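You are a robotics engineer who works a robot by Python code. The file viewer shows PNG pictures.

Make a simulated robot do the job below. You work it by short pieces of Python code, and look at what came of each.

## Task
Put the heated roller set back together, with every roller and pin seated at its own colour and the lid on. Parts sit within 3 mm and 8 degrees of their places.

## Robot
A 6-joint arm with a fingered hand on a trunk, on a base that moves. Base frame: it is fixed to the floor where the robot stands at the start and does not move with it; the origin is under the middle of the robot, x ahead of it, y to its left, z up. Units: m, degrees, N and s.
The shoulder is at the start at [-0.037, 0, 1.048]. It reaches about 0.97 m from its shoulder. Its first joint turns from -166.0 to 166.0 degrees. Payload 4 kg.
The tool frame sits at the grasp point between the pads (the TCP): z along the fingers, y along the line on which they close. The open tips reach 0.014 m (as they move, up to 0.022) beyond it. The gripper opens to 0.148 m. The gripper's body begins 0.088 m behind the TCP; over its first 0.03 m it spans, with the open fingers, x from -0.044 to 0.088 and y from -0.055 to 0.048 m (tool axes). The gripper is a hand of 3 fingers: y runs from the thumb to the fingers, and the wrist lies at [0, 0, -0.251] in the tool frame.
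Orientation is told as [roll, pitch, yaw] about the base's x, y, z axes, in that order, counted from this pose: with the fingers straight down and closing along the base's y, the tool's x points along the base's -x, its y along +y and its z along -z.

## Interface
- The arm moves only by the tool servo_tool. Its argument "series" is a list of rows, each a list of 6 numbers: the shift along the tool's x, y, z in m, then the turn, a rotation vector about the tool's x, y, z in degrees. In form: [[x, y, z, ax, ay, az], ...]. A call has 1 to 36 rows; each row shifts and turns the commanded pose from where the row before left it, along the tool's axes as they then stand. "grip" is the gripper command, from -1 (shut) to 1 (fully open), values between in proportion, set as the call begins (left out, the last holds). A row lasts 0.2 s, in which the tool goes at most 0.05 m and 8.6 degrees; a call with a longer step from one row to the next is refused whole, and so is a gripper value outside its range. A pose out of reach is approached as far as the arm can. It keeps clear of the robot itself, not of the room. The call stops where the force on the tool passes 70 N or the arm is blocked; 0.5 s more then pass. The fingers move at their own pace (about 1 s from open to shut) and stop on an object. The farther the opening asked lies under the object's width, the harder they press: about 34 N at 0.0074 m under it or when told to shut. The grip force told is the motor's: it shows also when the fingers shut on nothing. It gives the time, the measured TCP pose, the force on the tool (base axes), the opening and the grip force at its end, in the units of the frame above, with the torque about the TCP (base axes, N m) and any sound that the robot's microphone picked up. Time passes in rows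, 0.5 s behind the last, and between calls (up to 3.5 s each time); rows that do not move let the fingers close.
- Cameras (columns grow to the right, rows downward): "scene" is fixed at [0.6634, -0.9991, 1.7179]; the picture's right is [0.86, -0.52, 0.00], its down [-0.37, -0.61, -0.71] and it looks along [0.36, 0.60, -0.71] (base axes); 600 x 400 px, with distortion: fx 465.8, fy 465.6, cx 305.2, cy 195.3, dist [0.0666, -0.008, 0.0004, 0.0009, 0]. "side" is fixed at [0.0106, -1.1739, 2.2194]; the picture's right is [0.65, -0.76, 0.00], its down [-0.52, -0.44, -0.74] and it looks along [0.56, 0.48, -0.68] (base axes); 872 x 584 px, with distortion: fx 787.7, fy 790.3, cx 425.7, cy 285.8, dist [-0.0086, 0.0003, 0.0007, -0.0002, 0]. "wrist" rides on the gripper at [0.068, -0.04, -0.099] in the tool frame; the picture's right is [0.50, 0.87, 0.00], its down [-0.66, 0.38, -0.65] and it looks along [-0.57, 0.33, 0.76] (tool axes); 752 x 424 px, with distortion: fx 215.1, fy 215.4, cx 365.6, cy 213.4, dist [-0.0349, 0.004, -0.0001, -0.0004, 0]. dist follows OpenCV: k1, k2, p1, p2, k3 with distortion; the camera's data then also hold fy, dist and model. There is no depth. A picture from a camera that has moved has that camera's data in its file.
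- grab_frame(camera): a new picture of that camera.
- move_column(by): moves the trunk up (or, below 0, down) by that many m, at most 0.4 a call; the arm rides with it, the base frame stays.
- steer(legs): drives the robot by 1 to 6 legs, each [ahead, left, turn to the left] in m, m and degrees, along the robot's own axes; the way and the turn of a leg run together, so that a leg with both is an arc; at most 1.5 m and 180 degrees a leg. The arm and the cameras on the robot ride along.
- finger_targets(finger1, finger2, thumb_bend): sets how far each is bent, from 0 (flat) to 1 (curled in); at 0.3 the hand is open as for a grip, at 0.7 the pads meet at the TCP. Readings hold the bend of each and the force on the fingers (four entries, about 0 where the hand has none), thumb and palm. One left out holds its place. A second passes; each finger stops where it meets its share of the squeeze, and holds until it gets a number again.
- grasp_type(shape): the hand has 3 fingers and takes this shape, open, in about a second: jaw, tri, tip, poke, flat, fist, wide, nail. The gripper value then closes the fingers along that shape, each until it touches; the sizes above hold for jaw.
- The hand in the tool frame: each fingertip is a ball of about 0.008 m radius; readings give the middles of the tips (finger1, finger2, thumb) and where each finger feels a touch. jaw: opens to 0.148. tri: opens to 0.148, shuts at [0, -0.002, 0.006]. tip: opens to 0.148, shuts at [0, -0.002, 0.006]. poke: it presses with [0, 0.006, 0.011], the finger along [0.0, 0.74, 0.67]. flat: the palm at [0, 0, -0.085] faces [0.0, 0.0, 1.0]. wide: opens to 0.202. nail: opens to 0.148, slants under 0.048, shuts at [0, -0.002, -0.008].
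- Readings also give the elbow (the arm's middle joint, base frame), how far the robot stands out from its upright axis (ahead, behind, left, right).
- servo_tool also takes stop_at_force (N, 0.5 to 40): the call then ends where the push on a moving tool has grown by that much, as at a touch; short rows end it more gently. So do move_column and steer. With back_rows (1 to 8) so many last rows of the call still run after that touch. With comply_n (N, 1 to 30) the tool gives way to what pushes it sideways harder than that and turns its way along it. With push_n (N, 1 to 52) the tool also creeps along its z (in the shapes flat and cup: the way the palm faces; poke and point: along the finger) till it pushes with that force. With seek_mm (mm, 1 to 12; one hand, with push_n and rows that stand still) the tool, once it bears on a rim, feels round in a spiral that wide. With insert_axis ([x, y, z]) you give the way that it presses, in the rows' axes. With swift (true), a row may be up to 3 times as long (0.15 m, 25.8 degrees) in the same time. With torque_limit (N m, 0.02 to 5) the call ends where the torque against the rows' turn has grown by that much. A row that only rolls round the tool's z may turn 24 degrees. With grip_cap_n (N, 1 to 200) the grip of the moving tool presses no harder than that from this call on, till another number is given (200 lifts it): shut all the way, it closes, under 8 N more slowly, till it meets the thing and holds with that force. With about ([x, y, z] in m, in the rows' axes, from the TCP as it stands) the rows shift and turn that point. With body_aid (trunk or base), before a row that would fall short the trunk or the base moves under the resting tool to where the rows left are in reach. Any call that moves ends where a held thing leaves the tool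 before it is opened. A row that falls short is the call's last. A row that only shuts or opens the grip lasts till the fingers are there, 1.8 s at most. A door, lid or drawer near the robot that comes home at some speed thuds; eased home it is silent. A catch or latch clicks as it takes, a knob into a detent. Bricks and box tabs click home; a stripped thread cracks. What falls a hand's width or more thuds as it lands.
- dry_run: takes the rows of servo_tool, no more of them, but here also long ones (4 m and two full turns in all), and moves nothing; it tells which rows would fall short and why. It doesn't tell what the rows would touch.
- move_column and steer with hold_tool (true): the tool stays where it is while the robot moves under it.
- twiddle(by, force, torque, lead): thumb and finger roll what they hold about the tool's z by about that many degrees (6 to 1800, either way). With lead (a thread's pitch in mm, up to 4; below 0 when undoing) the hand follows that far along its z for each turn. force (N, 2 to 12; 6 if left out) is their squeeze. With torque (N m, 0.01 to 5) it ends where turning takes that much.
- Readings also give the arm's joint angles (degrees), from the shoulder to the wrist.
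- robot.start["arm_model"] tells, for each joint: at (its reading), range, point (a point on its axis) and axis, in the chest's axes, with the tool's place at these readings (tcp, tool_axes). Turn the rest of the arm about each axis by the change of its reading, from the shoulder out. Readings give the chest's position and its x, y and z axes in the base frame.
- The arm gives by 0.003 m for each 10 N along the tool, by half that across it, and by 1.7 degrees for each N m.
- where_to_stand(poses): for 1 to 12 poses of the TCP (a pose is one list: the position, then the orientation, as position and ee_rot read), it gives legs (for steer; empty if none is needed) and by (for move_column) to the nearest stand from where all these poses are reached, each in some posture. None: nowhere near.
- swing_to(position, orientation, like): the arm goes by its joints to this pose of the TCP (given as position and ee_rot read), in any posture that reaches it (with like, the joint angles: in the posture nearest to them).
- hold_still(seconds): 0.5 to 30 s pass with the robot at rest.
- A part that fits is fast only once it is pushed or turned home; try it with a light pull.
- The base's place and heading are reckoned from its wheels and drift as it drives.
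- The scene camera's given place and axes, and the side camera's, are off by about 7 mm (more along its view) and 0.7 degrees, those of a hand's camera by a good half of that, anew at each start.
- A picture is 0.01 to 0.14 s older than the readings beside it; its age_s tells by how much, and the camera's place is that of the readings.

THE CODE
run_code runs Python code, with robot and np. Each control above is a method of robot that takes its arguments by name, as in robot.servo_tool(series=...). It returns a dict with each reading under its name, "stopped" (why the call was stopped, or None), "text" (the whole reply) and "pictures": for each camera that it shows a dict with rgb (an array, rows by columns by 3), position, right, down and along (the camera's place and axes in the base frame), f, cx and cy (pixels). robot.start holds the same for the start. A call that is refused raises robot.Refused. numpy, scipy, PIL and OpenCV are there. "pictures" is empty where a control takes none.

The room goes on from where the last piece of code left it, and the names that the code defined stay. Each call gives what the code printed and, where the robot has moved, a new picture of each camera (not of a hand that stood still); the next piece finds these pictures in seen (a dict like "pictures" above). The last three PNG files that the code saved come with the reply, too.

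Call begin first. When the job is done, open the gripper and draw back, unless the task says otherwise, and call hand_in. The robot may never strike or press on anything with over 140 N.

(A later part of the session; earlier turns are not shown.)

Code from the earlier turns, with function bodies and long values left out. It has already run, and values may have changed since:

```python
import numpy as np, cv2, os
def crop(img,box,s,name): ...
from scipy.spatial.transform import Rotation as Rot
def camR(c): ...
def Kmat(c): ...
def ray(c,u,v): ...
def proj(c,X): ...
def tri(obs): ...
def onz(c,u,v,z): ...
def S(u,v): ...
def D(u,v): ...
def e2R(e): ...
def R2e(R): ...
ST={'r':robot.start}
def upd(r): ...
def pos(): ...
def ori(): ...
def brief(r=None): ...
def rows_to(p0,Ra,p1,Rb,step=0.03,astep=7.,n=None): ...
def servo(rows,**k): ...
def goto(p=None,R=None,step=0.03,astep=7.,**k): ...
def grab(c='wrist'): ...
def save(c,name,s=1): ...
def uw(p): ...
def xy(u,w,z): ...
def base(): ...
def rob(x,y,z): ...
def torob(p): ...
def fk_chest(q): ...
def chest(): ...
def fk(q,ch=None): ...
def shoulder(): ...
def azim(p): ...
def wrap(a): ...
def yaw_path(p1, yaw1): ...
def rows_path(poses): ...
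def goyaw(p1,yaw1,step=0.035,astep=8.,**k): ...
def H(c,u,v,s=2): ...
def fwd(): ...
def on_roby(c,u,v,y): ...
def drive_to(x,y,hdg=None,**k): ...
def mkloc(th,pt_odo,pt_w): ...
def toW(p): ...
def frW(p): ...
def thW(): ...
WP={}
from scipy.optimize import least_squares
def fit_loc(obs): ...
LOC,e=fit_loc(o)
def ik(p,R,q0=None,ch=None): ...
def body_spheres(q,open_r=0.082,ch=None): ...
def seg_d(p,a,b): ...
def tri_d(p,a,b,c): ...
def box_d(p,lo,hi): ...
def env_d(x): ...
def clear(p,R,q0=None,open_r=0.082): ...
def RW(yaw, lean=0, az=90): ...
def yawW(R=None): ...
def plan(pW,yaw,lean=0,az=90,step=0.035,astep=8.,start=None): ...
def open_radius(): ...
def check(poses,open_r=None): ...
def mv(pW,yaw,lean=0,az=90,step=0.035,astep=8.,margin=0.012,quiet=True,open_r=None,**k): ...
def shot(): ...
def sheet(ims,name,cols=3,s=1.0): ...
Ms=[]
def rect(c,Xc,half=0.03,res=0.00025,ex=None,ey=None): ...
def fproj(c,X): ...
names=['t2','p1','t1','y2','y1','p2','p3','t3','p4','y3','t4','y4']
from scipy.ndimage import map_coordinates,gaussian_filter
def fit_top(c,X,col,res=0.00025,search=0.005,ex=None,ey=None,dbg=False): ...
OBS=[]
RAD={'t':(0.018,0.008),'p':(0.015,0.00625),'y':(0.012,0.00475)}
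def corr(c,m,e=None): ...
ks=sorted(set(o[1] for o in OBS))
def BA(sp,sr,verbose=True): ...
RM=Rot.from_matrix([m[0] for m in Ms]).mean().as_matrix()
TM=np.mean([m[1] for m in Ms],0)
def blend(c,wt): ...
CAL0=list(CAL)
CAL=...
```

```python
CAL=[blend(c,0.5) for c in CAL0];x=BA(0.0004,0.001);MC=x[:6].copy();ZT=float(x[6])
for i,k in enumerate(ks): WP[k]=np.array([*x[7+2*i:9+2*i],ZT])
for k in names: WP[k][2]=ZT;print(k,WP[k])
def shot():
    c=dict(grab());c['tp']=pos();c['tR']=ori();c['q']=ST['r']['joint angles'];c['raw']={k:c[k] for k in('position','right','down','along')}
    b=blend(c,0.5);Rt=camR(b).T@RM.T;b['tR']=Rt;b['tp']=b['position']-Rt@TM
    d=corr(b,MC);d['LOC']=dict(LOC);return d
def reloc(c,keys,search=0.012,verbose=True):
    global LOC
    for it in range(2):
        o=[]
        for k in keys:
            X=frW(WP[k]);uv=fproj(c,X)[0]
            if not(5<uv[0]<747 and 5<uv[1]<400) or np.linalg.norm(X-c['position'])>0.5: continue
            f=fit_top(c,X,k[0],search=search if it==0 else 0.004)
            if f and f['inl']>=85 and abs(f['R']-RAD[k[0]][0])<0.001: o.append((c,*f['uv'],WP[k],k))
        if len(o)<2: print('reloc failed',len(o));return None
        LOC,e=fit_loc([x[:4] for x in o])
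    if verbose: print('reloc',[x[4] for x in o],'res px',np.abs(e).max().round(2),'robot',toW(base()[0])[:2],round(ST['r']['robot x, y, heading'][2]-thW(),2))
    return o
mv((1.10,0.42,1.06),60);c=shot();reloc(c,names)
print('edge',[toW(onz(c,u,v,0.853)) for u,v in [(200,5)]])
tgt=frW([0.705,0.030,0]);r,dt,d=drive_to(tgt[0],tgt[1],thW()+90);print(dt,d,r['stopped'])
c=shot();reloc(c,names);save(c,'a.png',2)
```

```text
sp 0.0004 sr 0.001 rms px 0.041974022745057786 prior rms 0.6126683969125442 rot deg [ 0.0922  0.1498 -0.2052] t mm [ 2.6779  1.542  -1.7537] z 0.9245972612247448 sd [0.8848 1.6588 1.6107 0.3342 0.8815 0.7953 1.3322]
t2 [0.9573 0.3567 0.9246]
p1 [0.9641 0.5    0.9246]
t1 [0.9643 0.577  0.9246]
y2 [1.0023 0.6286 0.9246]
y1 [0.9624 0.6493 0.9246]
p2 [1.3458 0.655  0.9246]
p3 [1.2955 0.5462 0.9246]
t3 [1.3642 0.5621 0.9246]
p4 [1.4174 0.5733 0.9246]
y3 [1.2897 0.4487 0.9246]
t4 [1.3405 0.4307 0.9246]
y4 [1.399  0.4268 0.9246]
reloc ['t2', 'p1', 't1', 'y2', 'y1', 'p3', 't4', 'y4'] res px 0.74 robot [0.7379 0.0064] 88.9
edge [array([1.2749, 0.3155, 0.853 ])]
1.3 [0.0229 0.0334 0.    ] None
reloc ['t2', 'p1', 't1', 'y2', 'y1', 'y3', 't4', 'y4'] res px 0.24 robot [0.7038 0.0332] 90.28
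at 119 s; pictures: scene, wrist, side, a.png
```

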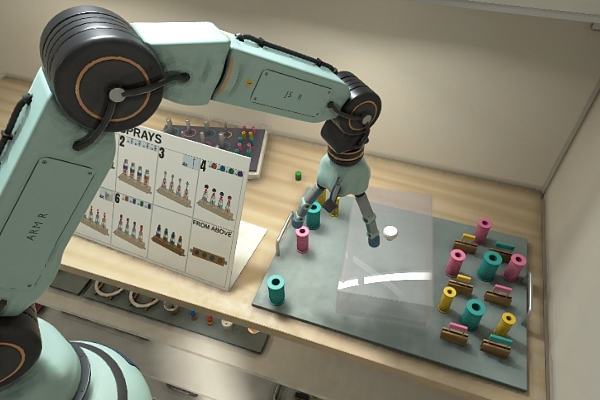

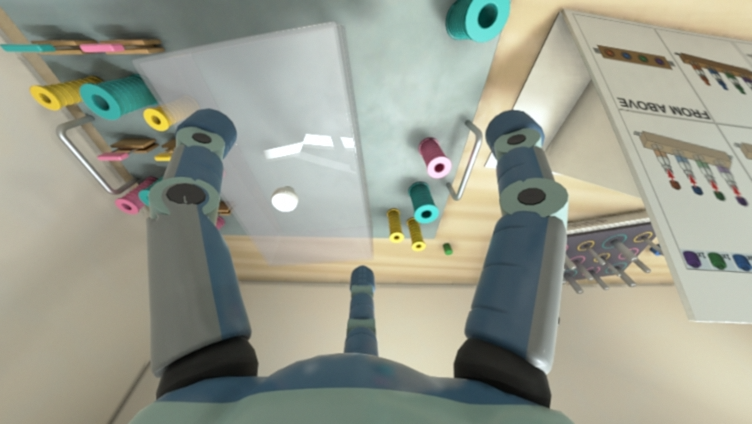

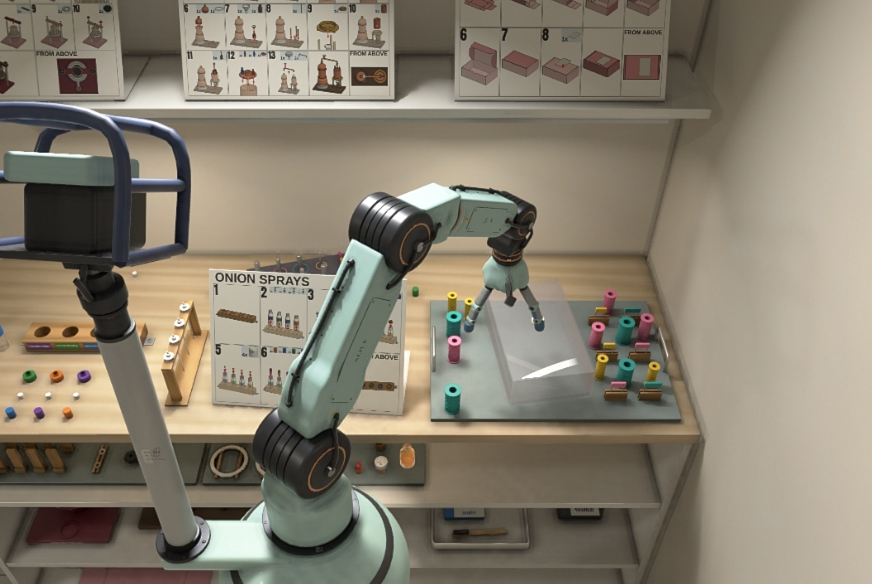

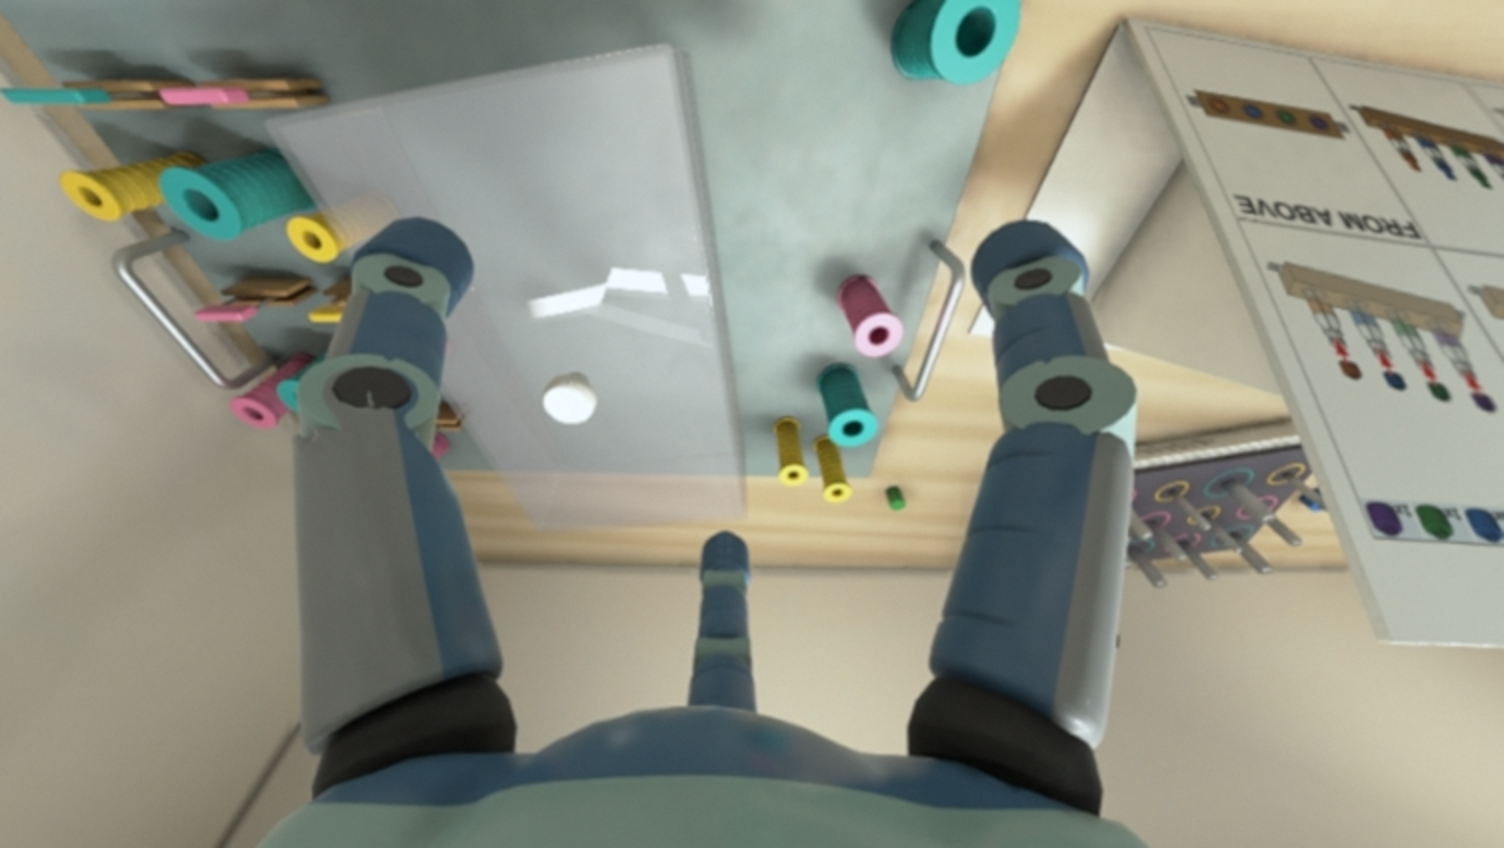

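```python
BV=[]
mv((1.01,0.58,1.03),70,quiet=False)
mv((0.93,0.665,1.02),80,quiet=False)
mv((0.78,0.70,1.01),100,quiet=False);BV.append(shot());brief()
mv((0.66,0.72,0.99),75,quiet=False);BV.append(shot());brief()
save(BV[0],'a.png',2);save(BV[1],'b.png',2)
```

```text
clear (0.069, 'fore', 'shelf') W [1.0109 0.5815 1.0324] stop None
clear (0.048, 'fore', 'shelf') W [0.9289 0.6637 1.0192] stop None
clear (0.049, 'fore', 'shelf') W [0.7808 0.701  1.0063] stop None
t 123.5 p [1.047, -0.1678, 1.0063] e [-0.4, 0.1, 47.6] F [-0.2, 0.2, -0.9] T [-0.02, 0.0, 0.01] gap 0.1481 gf 0.0 stop None 
   q [6.6, 55.2, 0.0, 49.3, 0.0, 71.6, -106.2] elb [0.7541, -0.344, 1.3282] base [0.4723, -0.5163, 38.1] trunk [-0.317, 0.0]
clear (0.055, 'fore', 'shelf') W [0.6571 0.7169 0.9927] stop None
t 124.8 p [0.9837, -0.0604, 0.9927] e [0.1, -0.2, 23.1] F [-0.5, 1.0, -0.3] T [0.02, 0.02, -0.01] gap 0.1481 gf 0.1 stop None 
   q [-3.6, 59.2, 0.0, 43.4, -0.2, 73.4, -71.4] elb [0.7289, -0.2897, 1.3058] base [0.4723, -0.5163, 38.1] trunk [-0.317, 0.0]
at 125 s; pictures: scene, wrist, side, a.png, b.png
```

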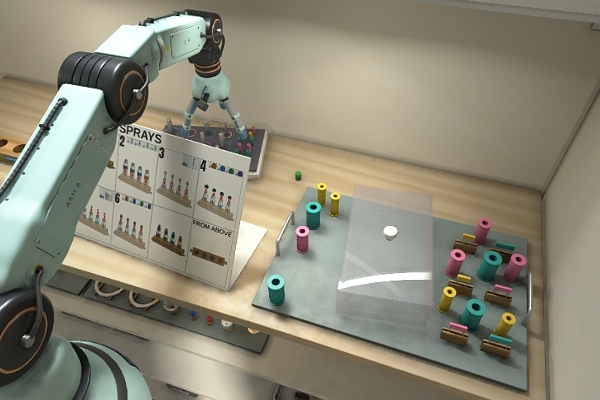

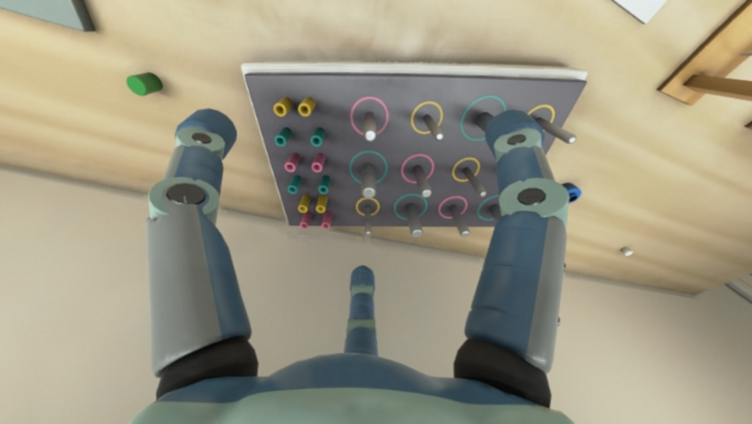

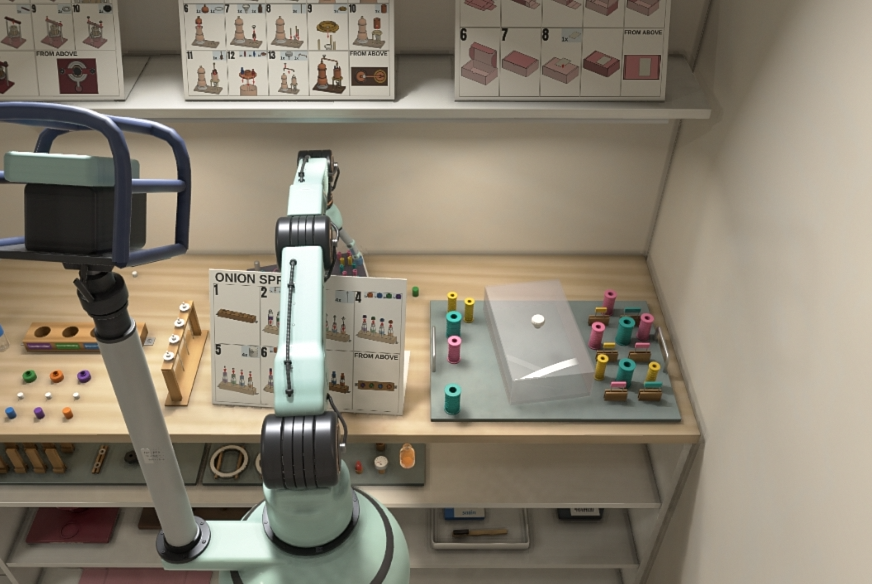

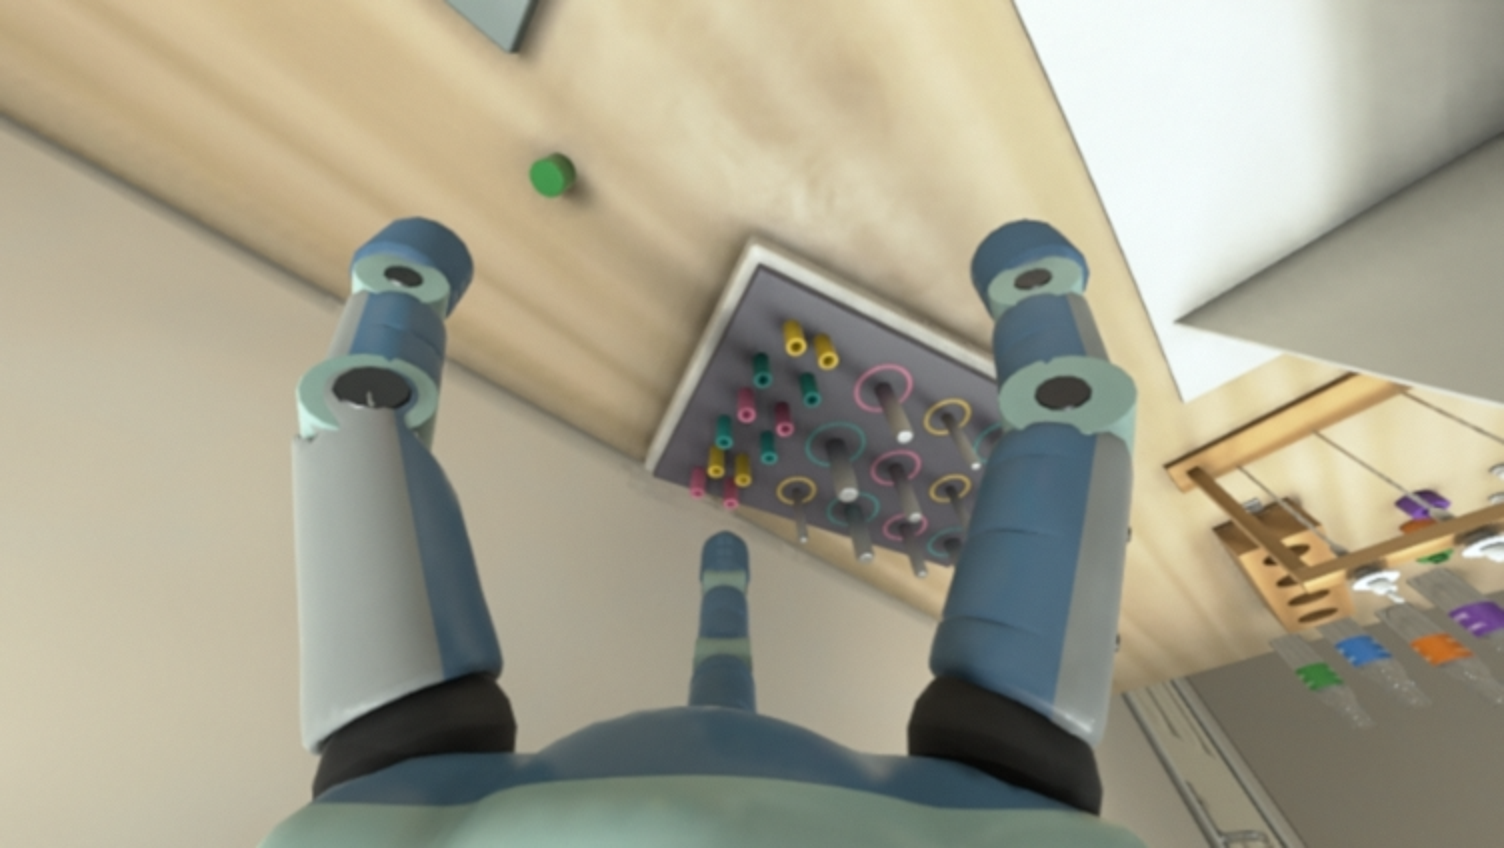

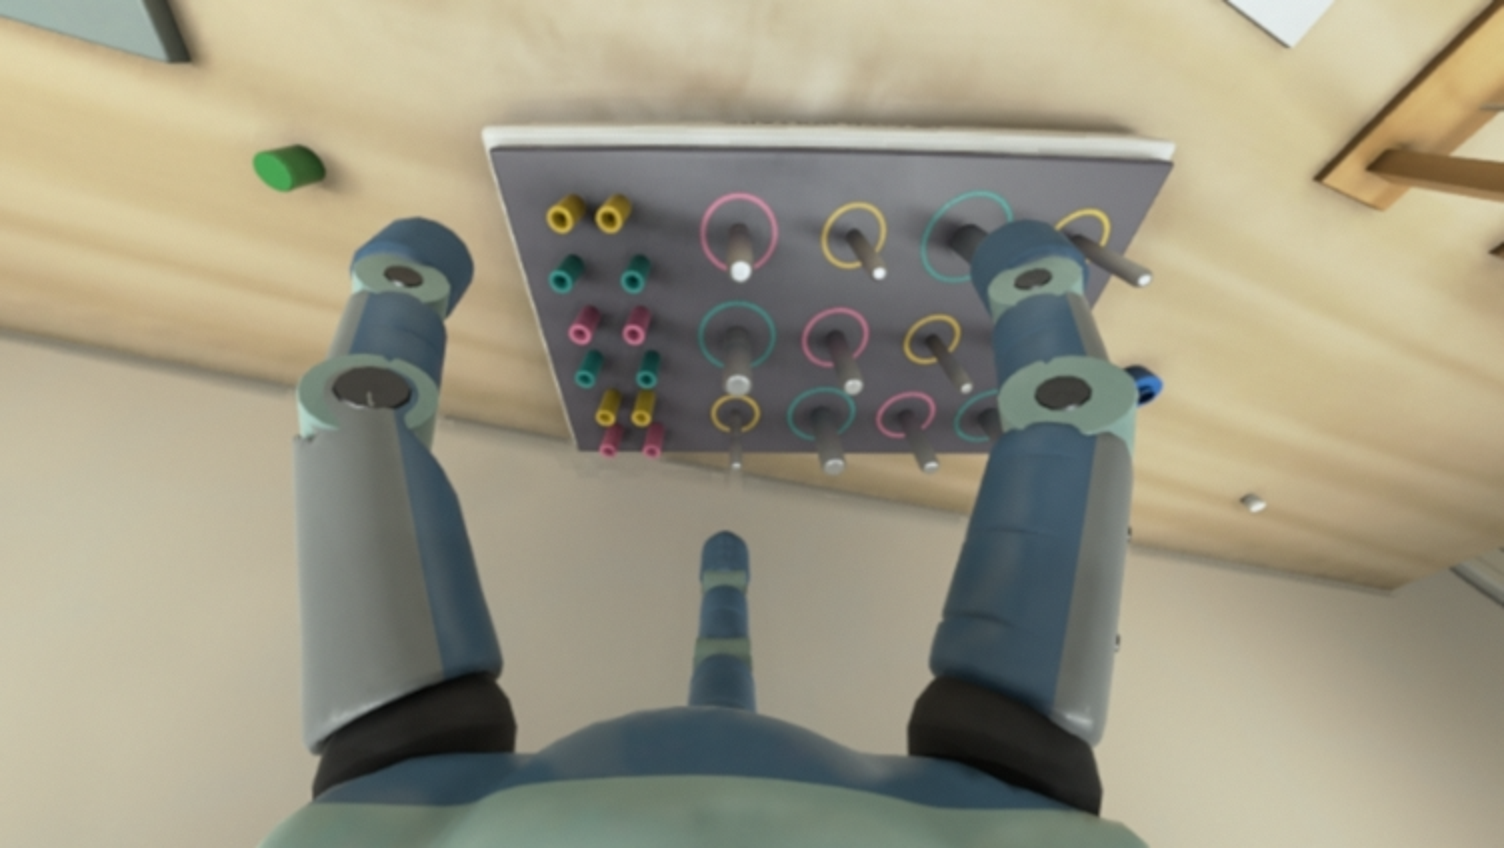

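```python
a,b=BV
for nm,pa,pb in [('post FR top',(905,436),(741,270)),('post MR top',(848,494),(738,384)),('post BR top',(803,540),(736,466)),('post F2 top',(976,466),(879,273)),('ring FR',(883,387),(739,231)),('ring BR',(797,490),(735,413)),('sockY R',(795,346),(560,219)),('sockY L',(827,359),(609,218)),('sockP back R',(697,492),(608,451)),('deck FR',(757,264),(490,149)),('white FR',(752,243),(483,133)),('tray BL',(513,51),(171,61))]:
    X,e=tri([H(a,*pa),H(b,*pb)]);print(nm,toW(X),e)
```

```text
post FR top [0.6559 0.6976 0.9321] [0.0001, 0.0001]
post MR top [0.6423 0.749  0.9318] [0.0005, 0.0005]
post BR top [0.6284 0.801  0.9317] [0.0004, 0.0004]
post F2 top [0.6056 0.684  0.9335] [0.0001, 0.0001]
ring FR [0.6562 0.6973 0.8861] [0.0003, 0.0003]
ring BR [0.6291 0.7997 0.8876] [0.0, 0.0]
sockY R [0.7298 0.7058 0.9073] [0.0001, 0.0001]
sockY L [0.7106 0.7004 0.9068] [0.0, 0.0]
sockP back R [0.6992 0.8324 0.9076] [0.0002, 0.0002]
deck FR [0.767  0.6934 0.8813] [0.0004, 0.0004]
white FR [0.7739 0.6897 0.8713] [0.0009, 0.0009]
tray BL [0.9078 0.6976 0.8607] [0.001, 0.001]
at 125 s; pictures: none, as the robot has not moved
```

```python
for pW,yaw,lean,az in [((0.70,0.79,1.0),75,24,90),((0.57,0.77,1.0),75,22,95),((0.53,0.69,0.99),75,0,90),((0.56,0.70,0.99),150,5,95),((0.68,0.73,0.99),150,10,90),((0.66,0.72,0.99),-10,5,90),((0.72,0.73,0.985),0,10,90)]:
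    try:
        mv(pW,yaw,lean,az,quiet=False);BV.append(shot());print(ST['r']['joint angles'])
    except RuntimeError as ex: print(pW,ex)
sheet([c['rgb'] for c in BV[2:]],'a.png',2,1.1)
```

```text
(0.7, 0.79, 1.0) unsafe (0.01, 'tip', 'back') ikerr 0.0000 jump False q [ -0.2466  52.976    0.      58.3678  -0.2947  40.8073 -74.3828]
clear (0.029, 'tip', 'back') W [0.5728 0.771  1.0033] stop None
[-10.5, 52.9, 0.0, 57.5, -3.8, 44.1, -62.2]
clear (0.028, 'tip', 'back') W [0.5298 0.6907 0.9885] stop None
[-14.7, 58.4, 0.0, 46.0, -1.2, 71.9, -59.6]
clear (0.054, 'tip', 'sign') W [0.5592 0.7001 0.9908] stop None
[-12.1, 53.4, 0.0, 55.8, -1.4, 61.8, -137.3]
clear (0.069, 'fore', 'shelf') W [0.6803 0.7268 0.9876] stop None
[-1.7, 52.1, 0.0, 59.2, -0.2, 55.2, -148.0]
clear (0.067, 'fore', 'shelf') W [0.6607 0.7237 0.9885] stop None
[-3.6, 55.6, 0.0, 51.5, -0.9, 64.1, 14.1]
clear (0.069, 'fore', 'shelf') W [0.7187 0.7293 0.9877] stop None
[1.6, 52.4, 0.0, 58.5, 0.6, 55.3, -1.7]
at 136 s; pictures: scene, wrist, side, a.png
```

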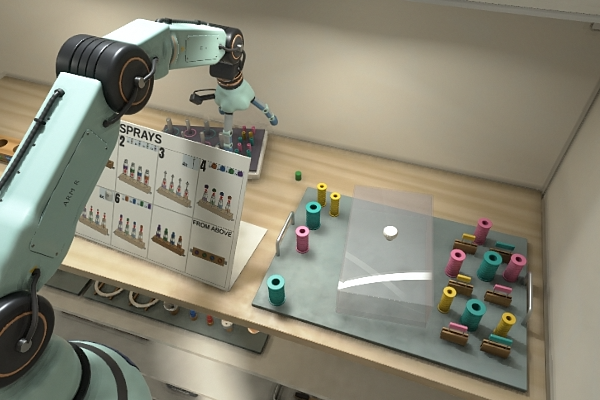

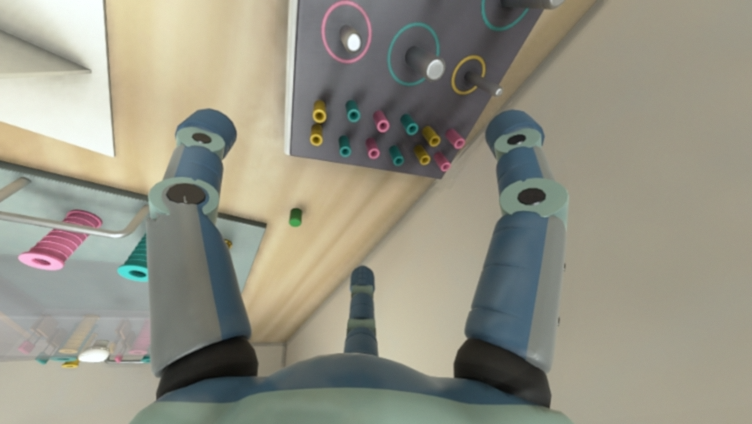

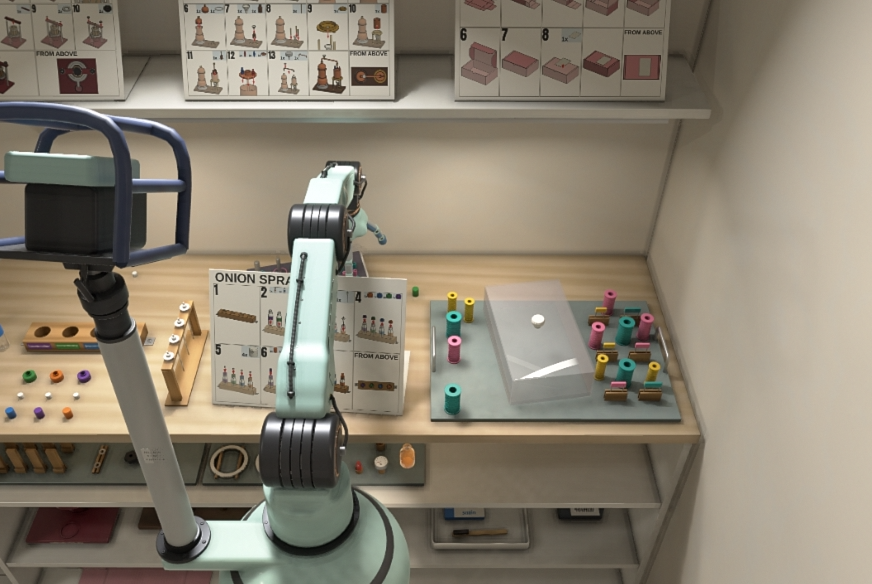

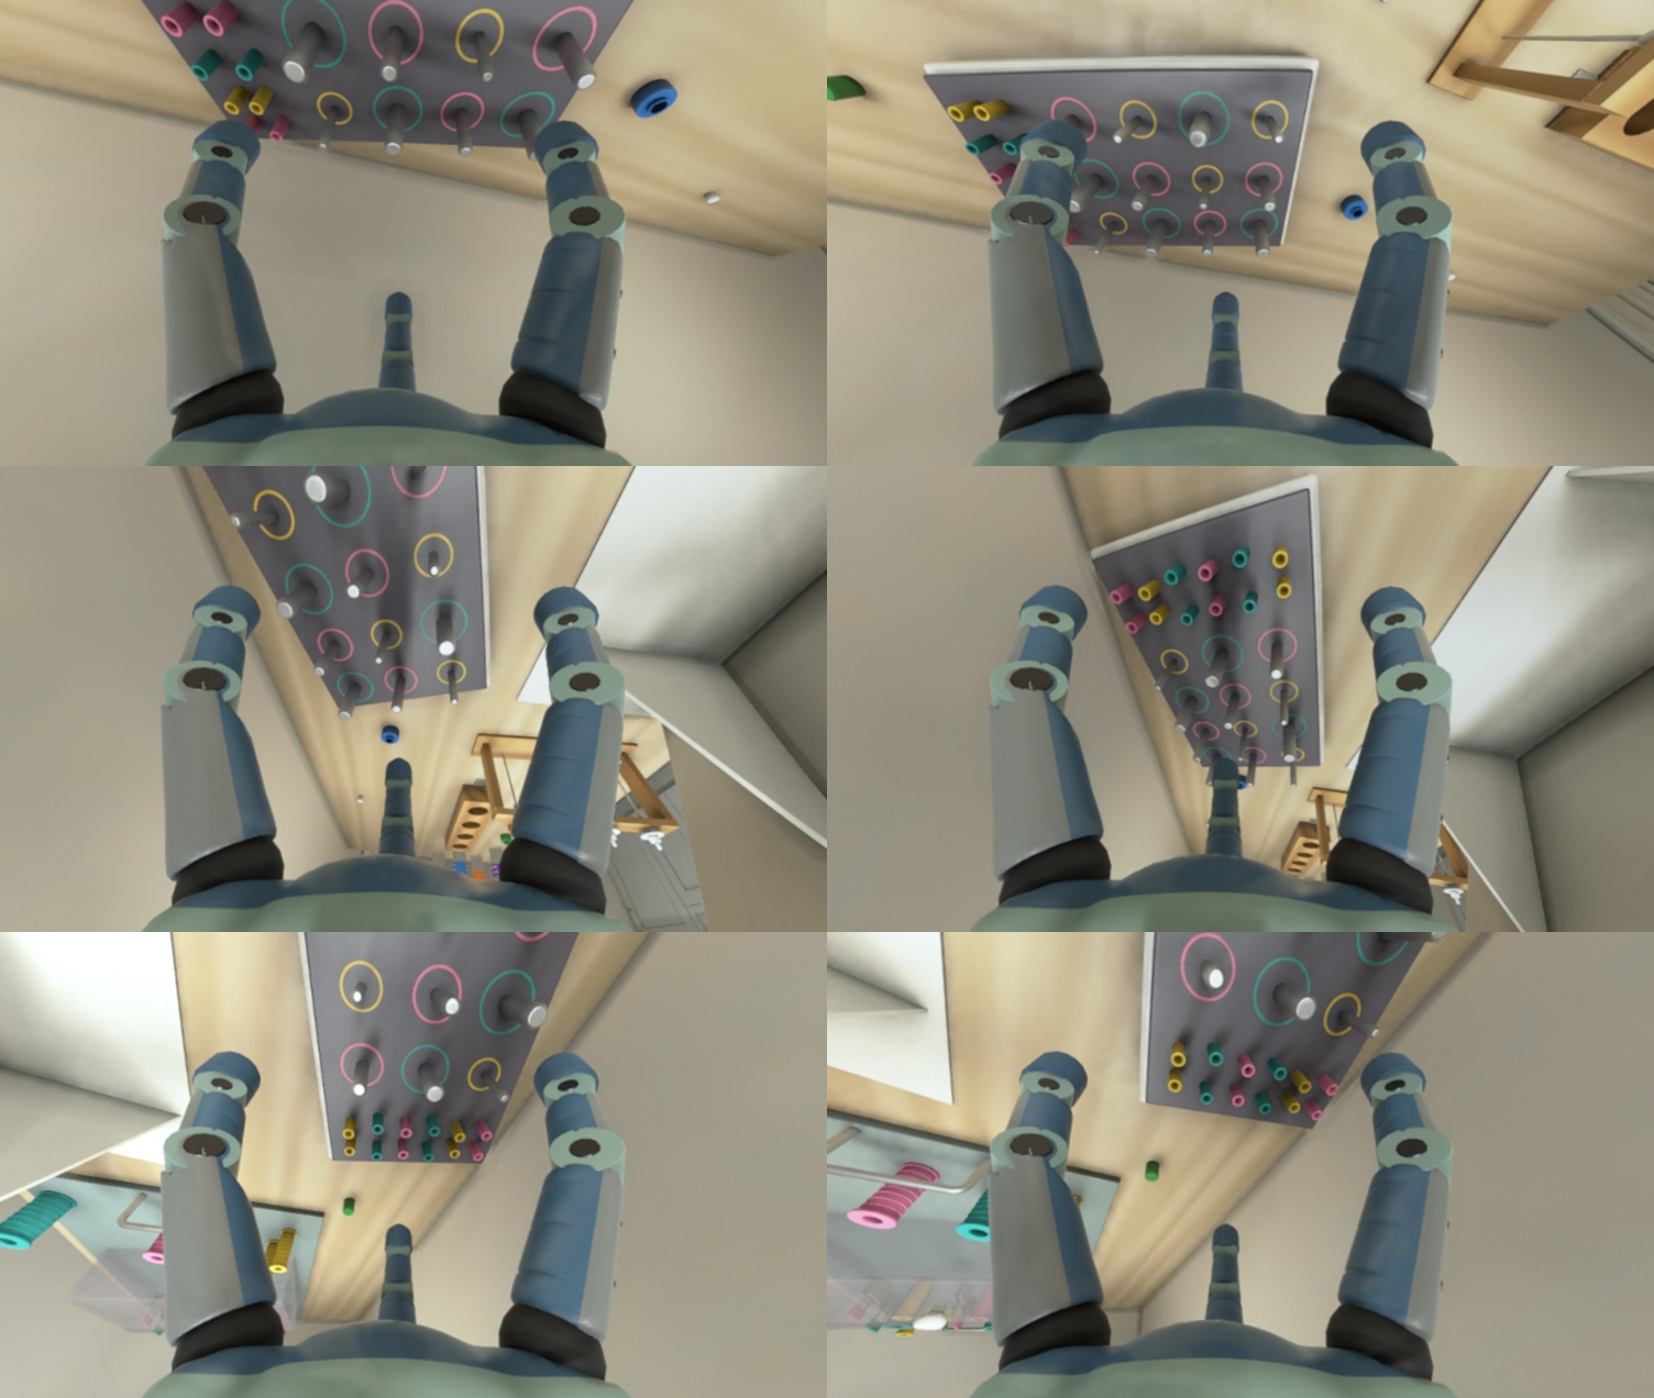

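```python
BP={'th':np.radians(14.8),'o':np.array([0.6559,0.6976])-3*0.053*np.array([np.cos(np.radians(14.8)),np.sin(np.radians(14.8))])}
def Bax(): 
    t=BP['th'];return np.array([np.cos(t),np.sin(t),0]),np.array([-np.sin(t),np.cos(t),0])
def B2W(x,y,z):
    ex,ey=Bax();return np.array([*BP['o'],0])+x*ex+y*ey+np.array([0,0,z])
def W2B(p):
    ex,ey=Bax();d=np.array(p)-[*BP['o'],0];return np.array([d@ex,d@ey,d[2]])
def rectB(c,x,y,z,half,res):
    ex,ey=Bax();return rect(c,frW(B2W(x,y,z)),half,res,LOC['R']@ex,LOC['R']@ey)
sheet([rectB(BV[i],0.115,0.053,0.886,(0.18,0.11),0.0005) for i in (1,3,4,6)],'a.png',2)
sheet([rectB(BV[i],0.223,0.053,0.907,(0.03,0.085),0.0002) for i in (1,5,7,0)],'b.png',4)
sheet([rectB(BV[i],0.08,0.053,0.932,(0.11,0.075),0.0003) for i in (1,3,4,6)],'c.png',2)
```

```text
at 136 s; pictures: a.png, b.png, c.png
```

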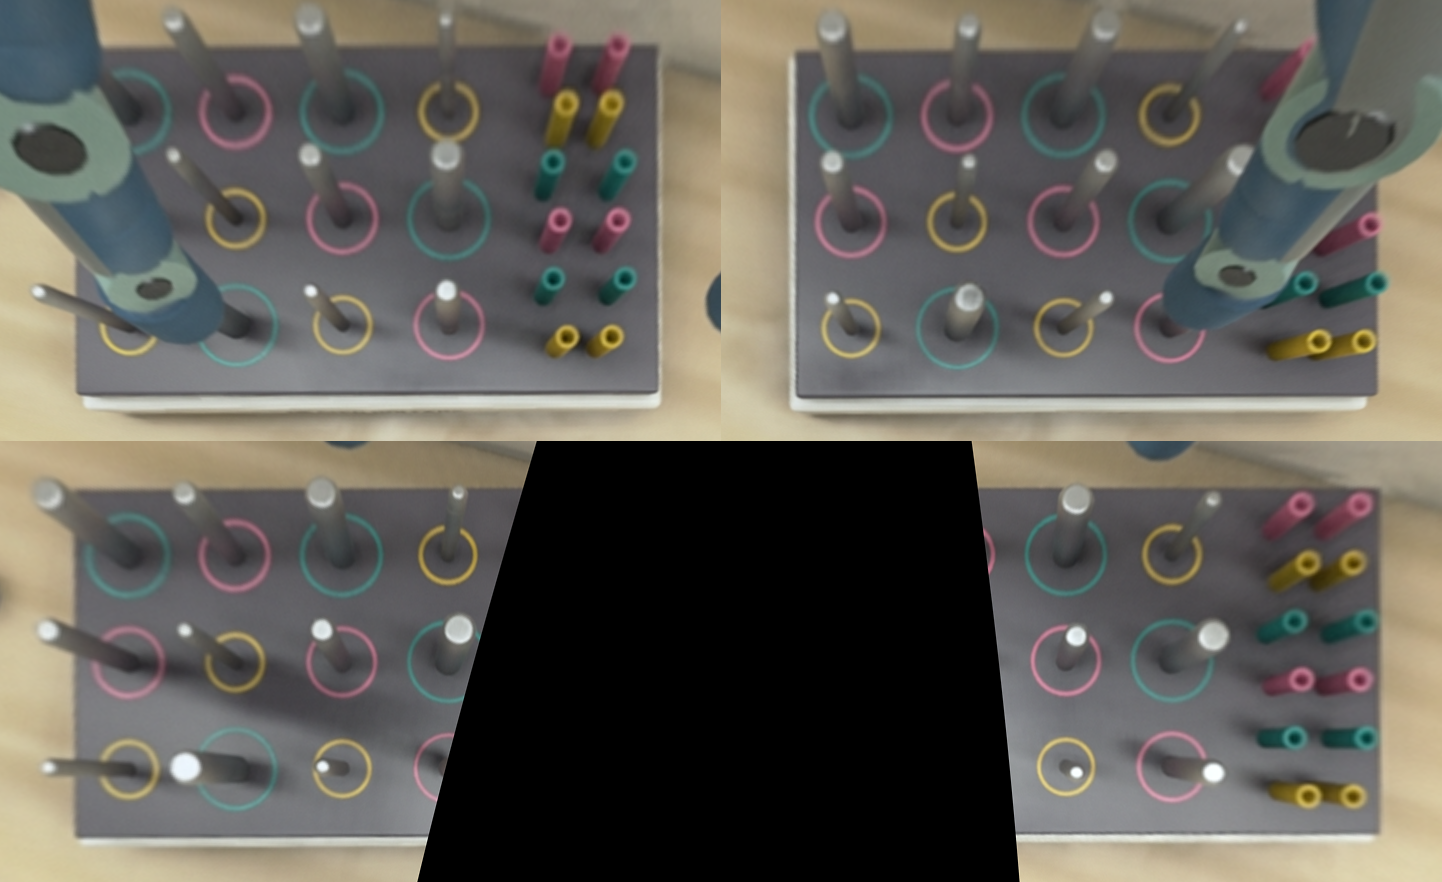

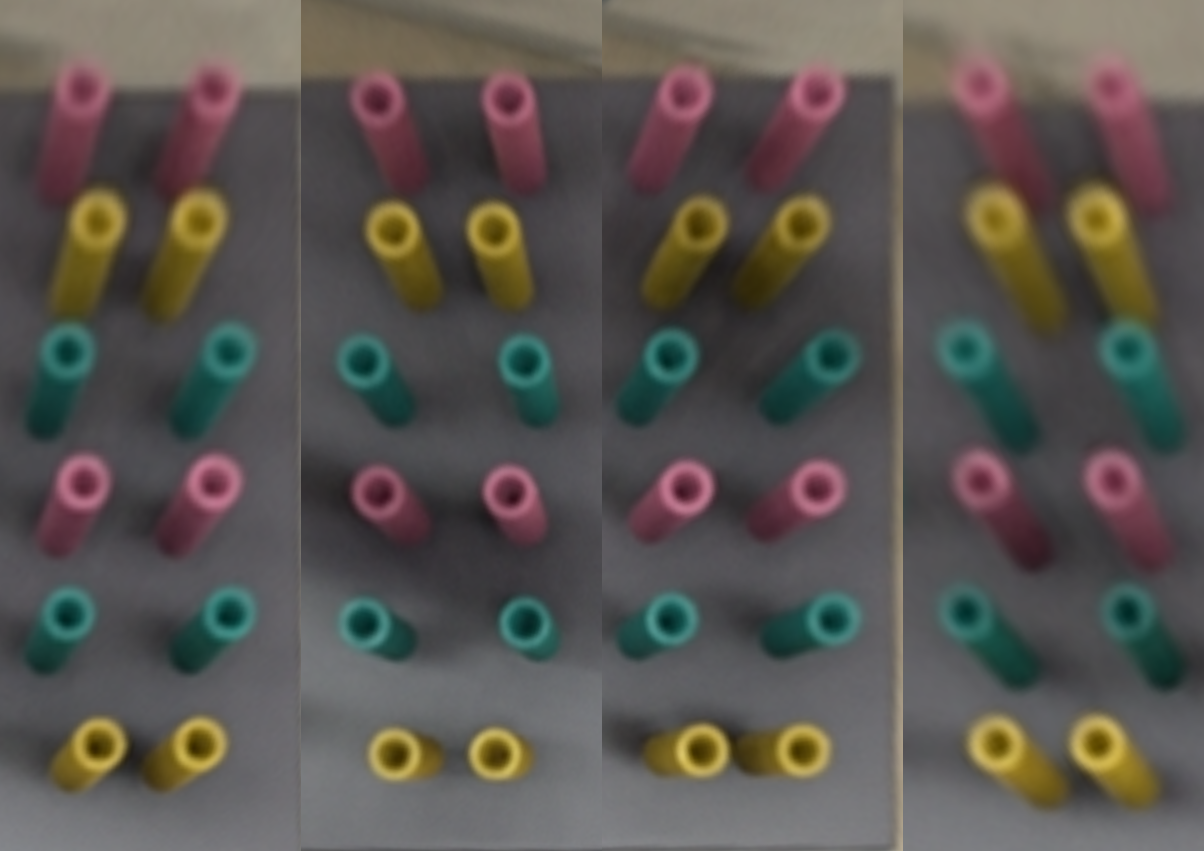

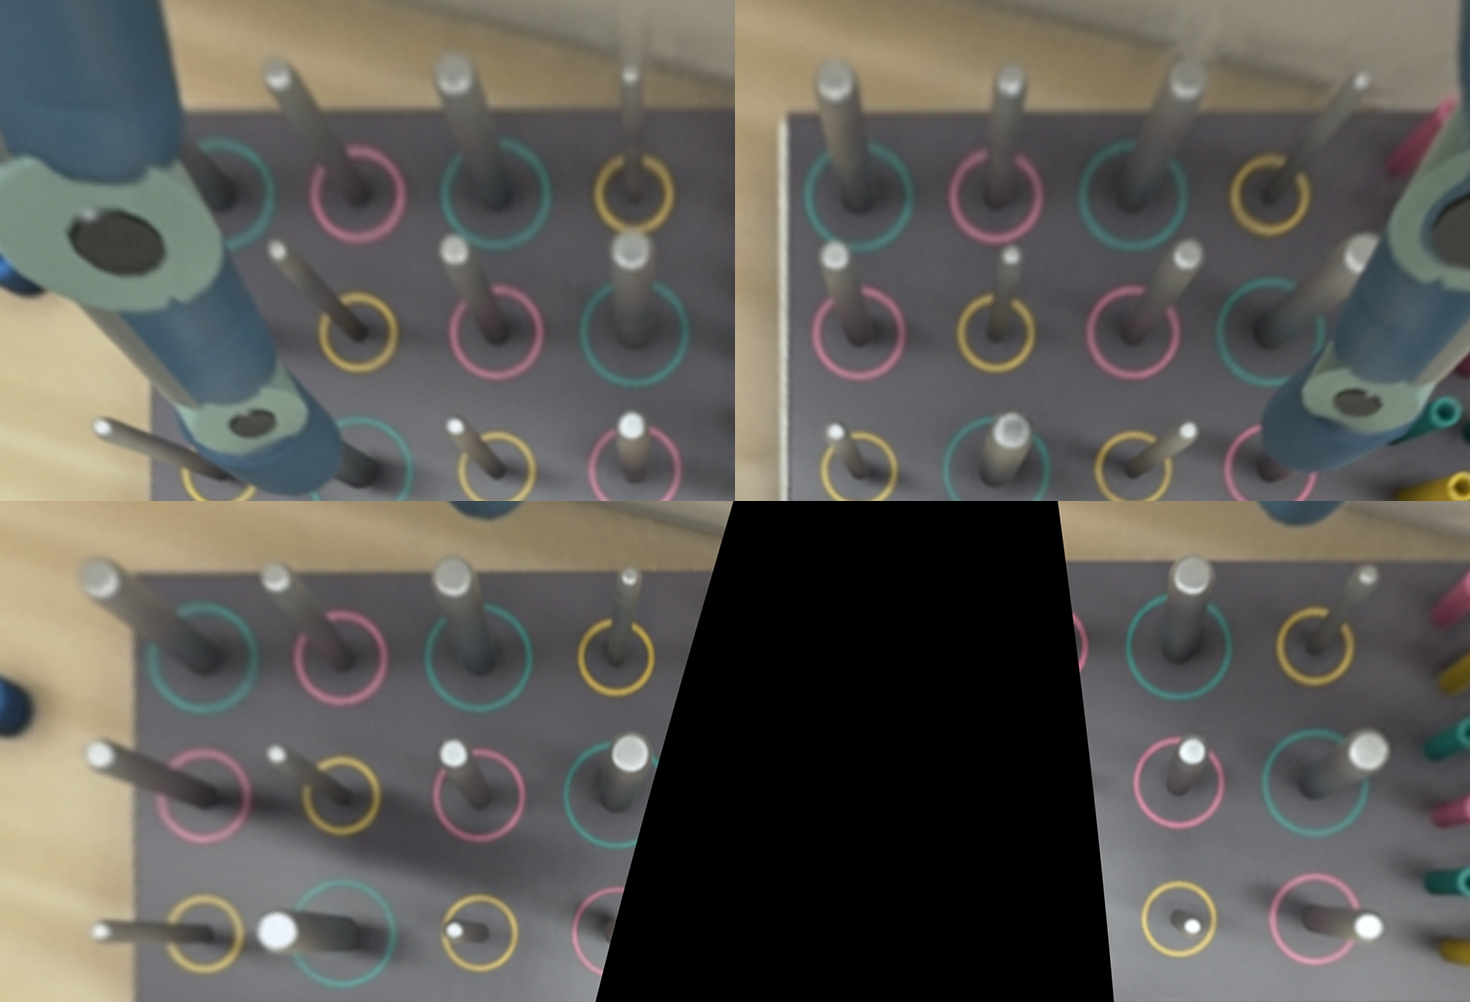

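```python
LAY=[['y','t','y','p'],['p','y','p','t'],['t','p','t','y']]
SOCK=['y','t','p','t','y','p'];SPAN={'y':0.020,'p':0.026,'t':0.032}
RINGR={'t':0.020,'p':0.017,'y':0.014}
def colour_map(im,col):
    im=im.astype(np.float32);R_,G_,B_=im[...,0],im[...,1],im[...,2];s=(R_+G_+B_)/3+20
    if col=='t': return (G_-R_)/s
    if col=='p': return (R_-G_)/s
    return ((R_+G_)/2-B_)/s
def fit_ring(c,X,col,search=0.006,res=0.0003):
    ex,ey=LOC['R'][:,0],LOC['R'][:,1];R_=RINGR[col];half=R_+search+0.004
    im=rect(c,X,half,res);n=im.shape[0]//2
    if (im.sum(2)==0).mean()>0.4: return None
    m=gaussian_filter(colour_map(im,col),1.0);L=gaussian_filter(im.astype(np.float32).mean(2),1.0)
    yy,xx=np.mgrid[-n:n+1,-n:n+1]*res;rr=np.hypot(xx,yy)
    k1=(np.abs(rr-R_)<0.0008).astype(np.float32);k2=(np.abs(np.abs(rr-R_)-0.003)<0.0006).astype(np.float32)
    s=cv2.filter2D(m,-1,k1/k1.sum()-k2/k2.sum(),borderType=cv2.BORDER_REPLICATE);s[rr>search]=-9
    iy,ix=np.unravel_index(s.argmax(),s.shape);cx,cy=float(ix),float(iy)
    ang=np.linspace(0,2*np.pi,72,endpoint=False)
    for it in range(2):
        rs=(R_+np.linspace(-0.003,0.003,41))/res
        pr=map_coordinates(m,[cy+np.outer(np.sin(ang),rs),cx+np.outer(np.cos(ang),rs)],order=1);E=[]
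        for a in range(72):
            p=pr[a];k=p.argmax();bg=max(p[:3].mean(),p[-3:].mean())
            if 8<k<32 and p[k]-bg>0.08 and abs(p[:3].mean()-p[-3:].mean())<0.5*(p[k]-bg):
                w=np.maximum(p-(bg+p[k])/2,0);rm=(w*rs).sum()/w.sum();E.append((cx+np.cos(ang[a])*rm,cy+np.sin(ang[a])*rm))
        if len(E)<34: return None
        E=np.array(E);f=lambda x:np.r_[np.hypot(E[:,0]-x[0],E[:,1]-x[1])-x[2],1.0*(x[2]-R_/res)]
        so=least_squares(f,[cx,cy,R_/res],loss='cauchy',f_scale=0.8);cx,cy=so.x[:2]
    Xn=np.array(X)+(cx-n)*res*ex-(cy-n)*res*ey
    return {'X':Xn,'uv':fproj(c,Xn)[0],'R':so.x[2]*res,'inl':int((np.abs(so.fun)<1.2).sum())}
def fit_sock(c,X,col,search=0.004,res=0.0002):
    ex,ey=LOC['R'][:,0],LOC['R'][:,1];R_=0.0041;half=0.012
    im=rect(c,X,half,res);n=im.shape[0]//2
    if (im.sum(2)==0).mean()>0.1: return None
    f=im.astype(np.float32);L=f[...,1] if col=='t' else f[...,0]
    yy,xx=np.mgrid[-n:n+1,-n:n+1]*res;rr=np.hypot(xx,yy)
    k1=np.exp(-((rr-R_)/0.0007)**2).astype(np.float32);k2=(np.exp(-((rr-0.0016)/0.0007)**2)+0.4*np.exp(-((rr-0.0066)/0.0007)**2)).astype(np.float32)
    s=cv2.filter2D(np.log(L+10),-1,k1/k1.sum()-k2/k2.sum(),borderType=cv2.BORDER_REPLICATE);s2=np.where(rr>search,-9,s)
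    iy,ix=np.unravel_index(s2.argmax(),s.shape)
    if s[iy,ix]<0.15 or rr[iy,ix]>search-0.0004: return None
    dx=0.5*(s[iy,ix-1]-s[iy,ix+1])/(s[iy,ix-1]-2*s[iy,ix]+s[iy,ix+1]);dy=0.5*(s[iy-1,ix]-s[iy+1,ix])/(s[iy-1,ix]-2*s[iy,ix]+s[iy+1,ix])
    ringpx=(np.abs(np.hypot(xx-xx[iy,ix],yy-yy[iy,ix])-R_)<0.0005)
    if np.percentile(colour_map(im,col)[ringpx],10)<0.12: return None
    Xn=np.array(X)+(ix+dx-n)*res*ex-(iy+dy-n)*res*ey
    return {'X':Xn,'uv':fproj(c,Xn)[0],'score':float(s[iy,ix])}
BM={'dx':0.053,'dy':0.053,'zd':0.886,'sx':0.2235,'sy0':-0.012,'sdy':0.0263,'zs':0.907}
def ringB(i,j,m=None): m=m or BM;return (i*m['dx'],j*m['dy'],m['zd'])
def sockB(k,s,m=None): m=m or BM;return (m['sx']+s*SPAN[SOCK[k]]/2,m['sy0']+k*m['sdy'],m['zs'])
def base_obs(c,search=0.006,skip=()):
    o=[]
    for j in range(3):
        for i in range(4):
            X=frW(B2W(*ringB(i,j)));uv=fproj(c,X)[0]
            if (i,j) in skip or not(0<uv[0]<752 and 0<uv[1]<380): continue
            f=fit_ring(c,X,LAY[j][i],search)
            if f and f['inl']>=34 and abs(f['R']-RINGR[LAY[j][i]])<0.001: o.append(('r',i,j,f['uv'],f))
    for k in range(6):
        for s in (-1,1):
            X=frW(B2W(*sockB(k,s)));uv=fproj(c,X)[0]
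            if ('s',k) in skip or not(0<uv[0]<752 and 0<uv[1]<380): continue
            f=fit_sock(c,X,SOCK[k],min(search,0.005))
            if f: o.append(('s',k,s,f['uv'],f))
    return o
BO=[base_obs(c) for c in BV]
print([(sum(x[0]=='r' for x in o),sum(x[0]=='s' for x in o)) for o in BO])
for col in 'tpy': print(col,np.mean([x[4]['R'] for o in BO for x in o if x[0]=='r' and LAY[x[2]][x[1]]==col]))
keysM=list(BM)
def resB(x):
    m=dict(zip(keysM,x[:7]));t=x[7];o_=x[8:10];E=x[10:].reshape(-1,6);r=[]
    ex=np.array([np.cos(t),np.sin(t),0]);ey=np.array([-np.sin(t),np.cos(t),0])
    for v,(c,o) in enumerate(zip(BV,BO)):
        cc=corr(c,np.zeros(6),E[v]*np.r_[[0.001]*3,[0.0004]*3])
        Pb=np.array([ringB(a,b,m) if k=='r' else sockB(a,b,m) for k,a,b,uv,f in o])
        X=frW(np.array([*o_,0])+Pb[:,:1]*ex+Pb[:,1:2]*ey+Pb[:,2:]*[0,0,1])
        r.append(((fproj(cc,X)-np.array([q[3] for q in o]))/0.12).ravel())
    return np.r_[np.concatenate(r),E.ravel()]
s=least_squares(resB,np.r_[[BM[k] for k in keysM],BP['th'],BP['o'],np.zeros(6*len(BV))],x_scale='jac',loss='soft_l1')
print(dict(zip(keysM,s.x[:7].round(5))),np.degrees(s.x[7]),s.x[8:10],'rms px',0.12*np.sqrt((s.fun[:-6*len(BV)]**2).mean()));print(s.x[10:].reshape(-1,6).round(1))
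BM.update(dict(zip(keysM,map(float,s.x[:7]))));BP['th']=float(s.x[7]);BP['o']=s.x[8:10].copy()
sh=toW(shoulder());print('shoulder',sh)
for j in range(3): print([(LAY[j][i],B2W(*ringB(i,j))[:2].round(3).tolist(),round(float(np.linalg.norm((B2W(*ringB(i,j))-sh)[:2])),3)) for i in range(4)])
print([(SOCK[k],B2W(*sockB(k,0))[:2].round(3).tolist(),round(float(np.linalg.norm((B2W(*sockB(k,0))-sh)[:2])),3)) for k in range(6)])
```

```text
[(0, 10), (4, 12), (7, 7), (4, 5), (7, 0), (2, 12), (5, 12), (3, 12)]
t 0.019561636710698195
p 0.016551910125959527
y 0.013551234342167824
{'dx': np.float64(0.05308), 'dy': np.float64(0.05307), 'zd': np.float64(0.88668), 'sx': np.float64(0.22218), 'sy0': np.float64(-0.01211), 'sdy': np.float64(0.02598), 'zs': np.float64(0.90844)} 14.939025829406198 [0.5025 0.6565] rms px 0.06485318949693727
[[-0.5  0.5  0.7 -0.9  0.1 -2.1]
 [-0.3  0.8  0.  -0.8 -1.5  0.1]
 [-0.8  0.3  0.2 -0.5 -1.1  0.6]
 [-0.  -0.2 -0.2  1.3  0.5  1. ]
 [-0.1 -0.3 -1.1  0.8  0.2 -0.6]
 [-0.1 -1.  -0.6  1.3  1.1 -0.1]
 [ 0.   0.2  1.3 -2.7  0.2  1.7]
 [-0.1  0.2 -0.1  0.5 -0.1 -1. ]]
shoulder [0.705  0.0251 1.1687]
[('y', [0.503, 0.657], 0.663), ('t', [0.554, 0.67], 0.663), ('y', [0.605, 0.684], 0.666), ('p', [0.656, 0.698], 0.674)]
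[('p', [0.489, 0.708], 0.716), ('y', [0.54, 0.721], 0.716), ('p', [0.591, 0.735], 0.719), ('t', [0.643, 0.749], 0.726)]
[('t', [0.475, 0.759], 0.769), ('p', [0.526, 0.773], 0.769), ('t', [0.578, 0.786], 0.772), ('y', [0.629, 0.8], 0.779)]
[('y', [0.72, 0.702], 0.677), ('t', [0.714, 0.727], 0.702), ('p', [0.707, 0.752], 0.727), ('t', [0.7, 0.777], 0.752), ('y', [0.694, 0.802], 0.777), ('p', [0.687, 0.828], 0.803)]
at 136 s; pictures: none, as the robot has not moved
```

```python
RINGR={'t':0.0195,'p':0.0165,'y':0.0135}
mv((0.80,0.70,1.01),0,5);mv((0.93,0.665,1.02),0,0);mv((1.02,0.56,1.03),0);mv((1.05,0.38,1.08),0)
ims=[];ims2=[]
for g in (0.0,-0.3,-0.55,-0.85):
    r=upd(robot.servo_tool(series=[[0]*6]*3,grip=g));print(g,r['finger_gap'],r['bend'],r['fingertips'],r['grip_force'])
    ims.append(grab()['rgb']);s_=grab('scene')['rgb'];ims2.append(s_[90:310,230:450])
sheet(ims,'a.png',2,1);sheet(ims2,'b.png',2,3)
```

```text
0.0 0.0737 [0.5, 0.5, 0.5] [[0.0387, 0.0219, 0.0059], [-0.0393, 0.0216, 0.0057], [0.0005, -0.0448, 0.0062]] 0.0
-0.3 0.052 [0.56, 0.56, 0.56] [[0.0287, 0.0163, 0.0063], [-0.0291, 0.016, 0.0061], [-0.0006, -0.0336, 0.0054]] 0.0
-0.55 0.0333 [0.62, 0.62, 0.61] [[0.0199, 0.0124, 0.0044], [-0.0199, 0.0125, 0.0051], [-0.0001, -0.0237, 0.005]] 0.0
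-0.85 0.0105 [0.68, 0.68, 0.67] [[0.0106, 0.0057, 0.0061], [-0.011, 0.008, 0.0064], [-0.0002, -0.0129, 0.006]] 0.1
at 148 s; pictures: scene, wrist, side, a.png, b.png
```

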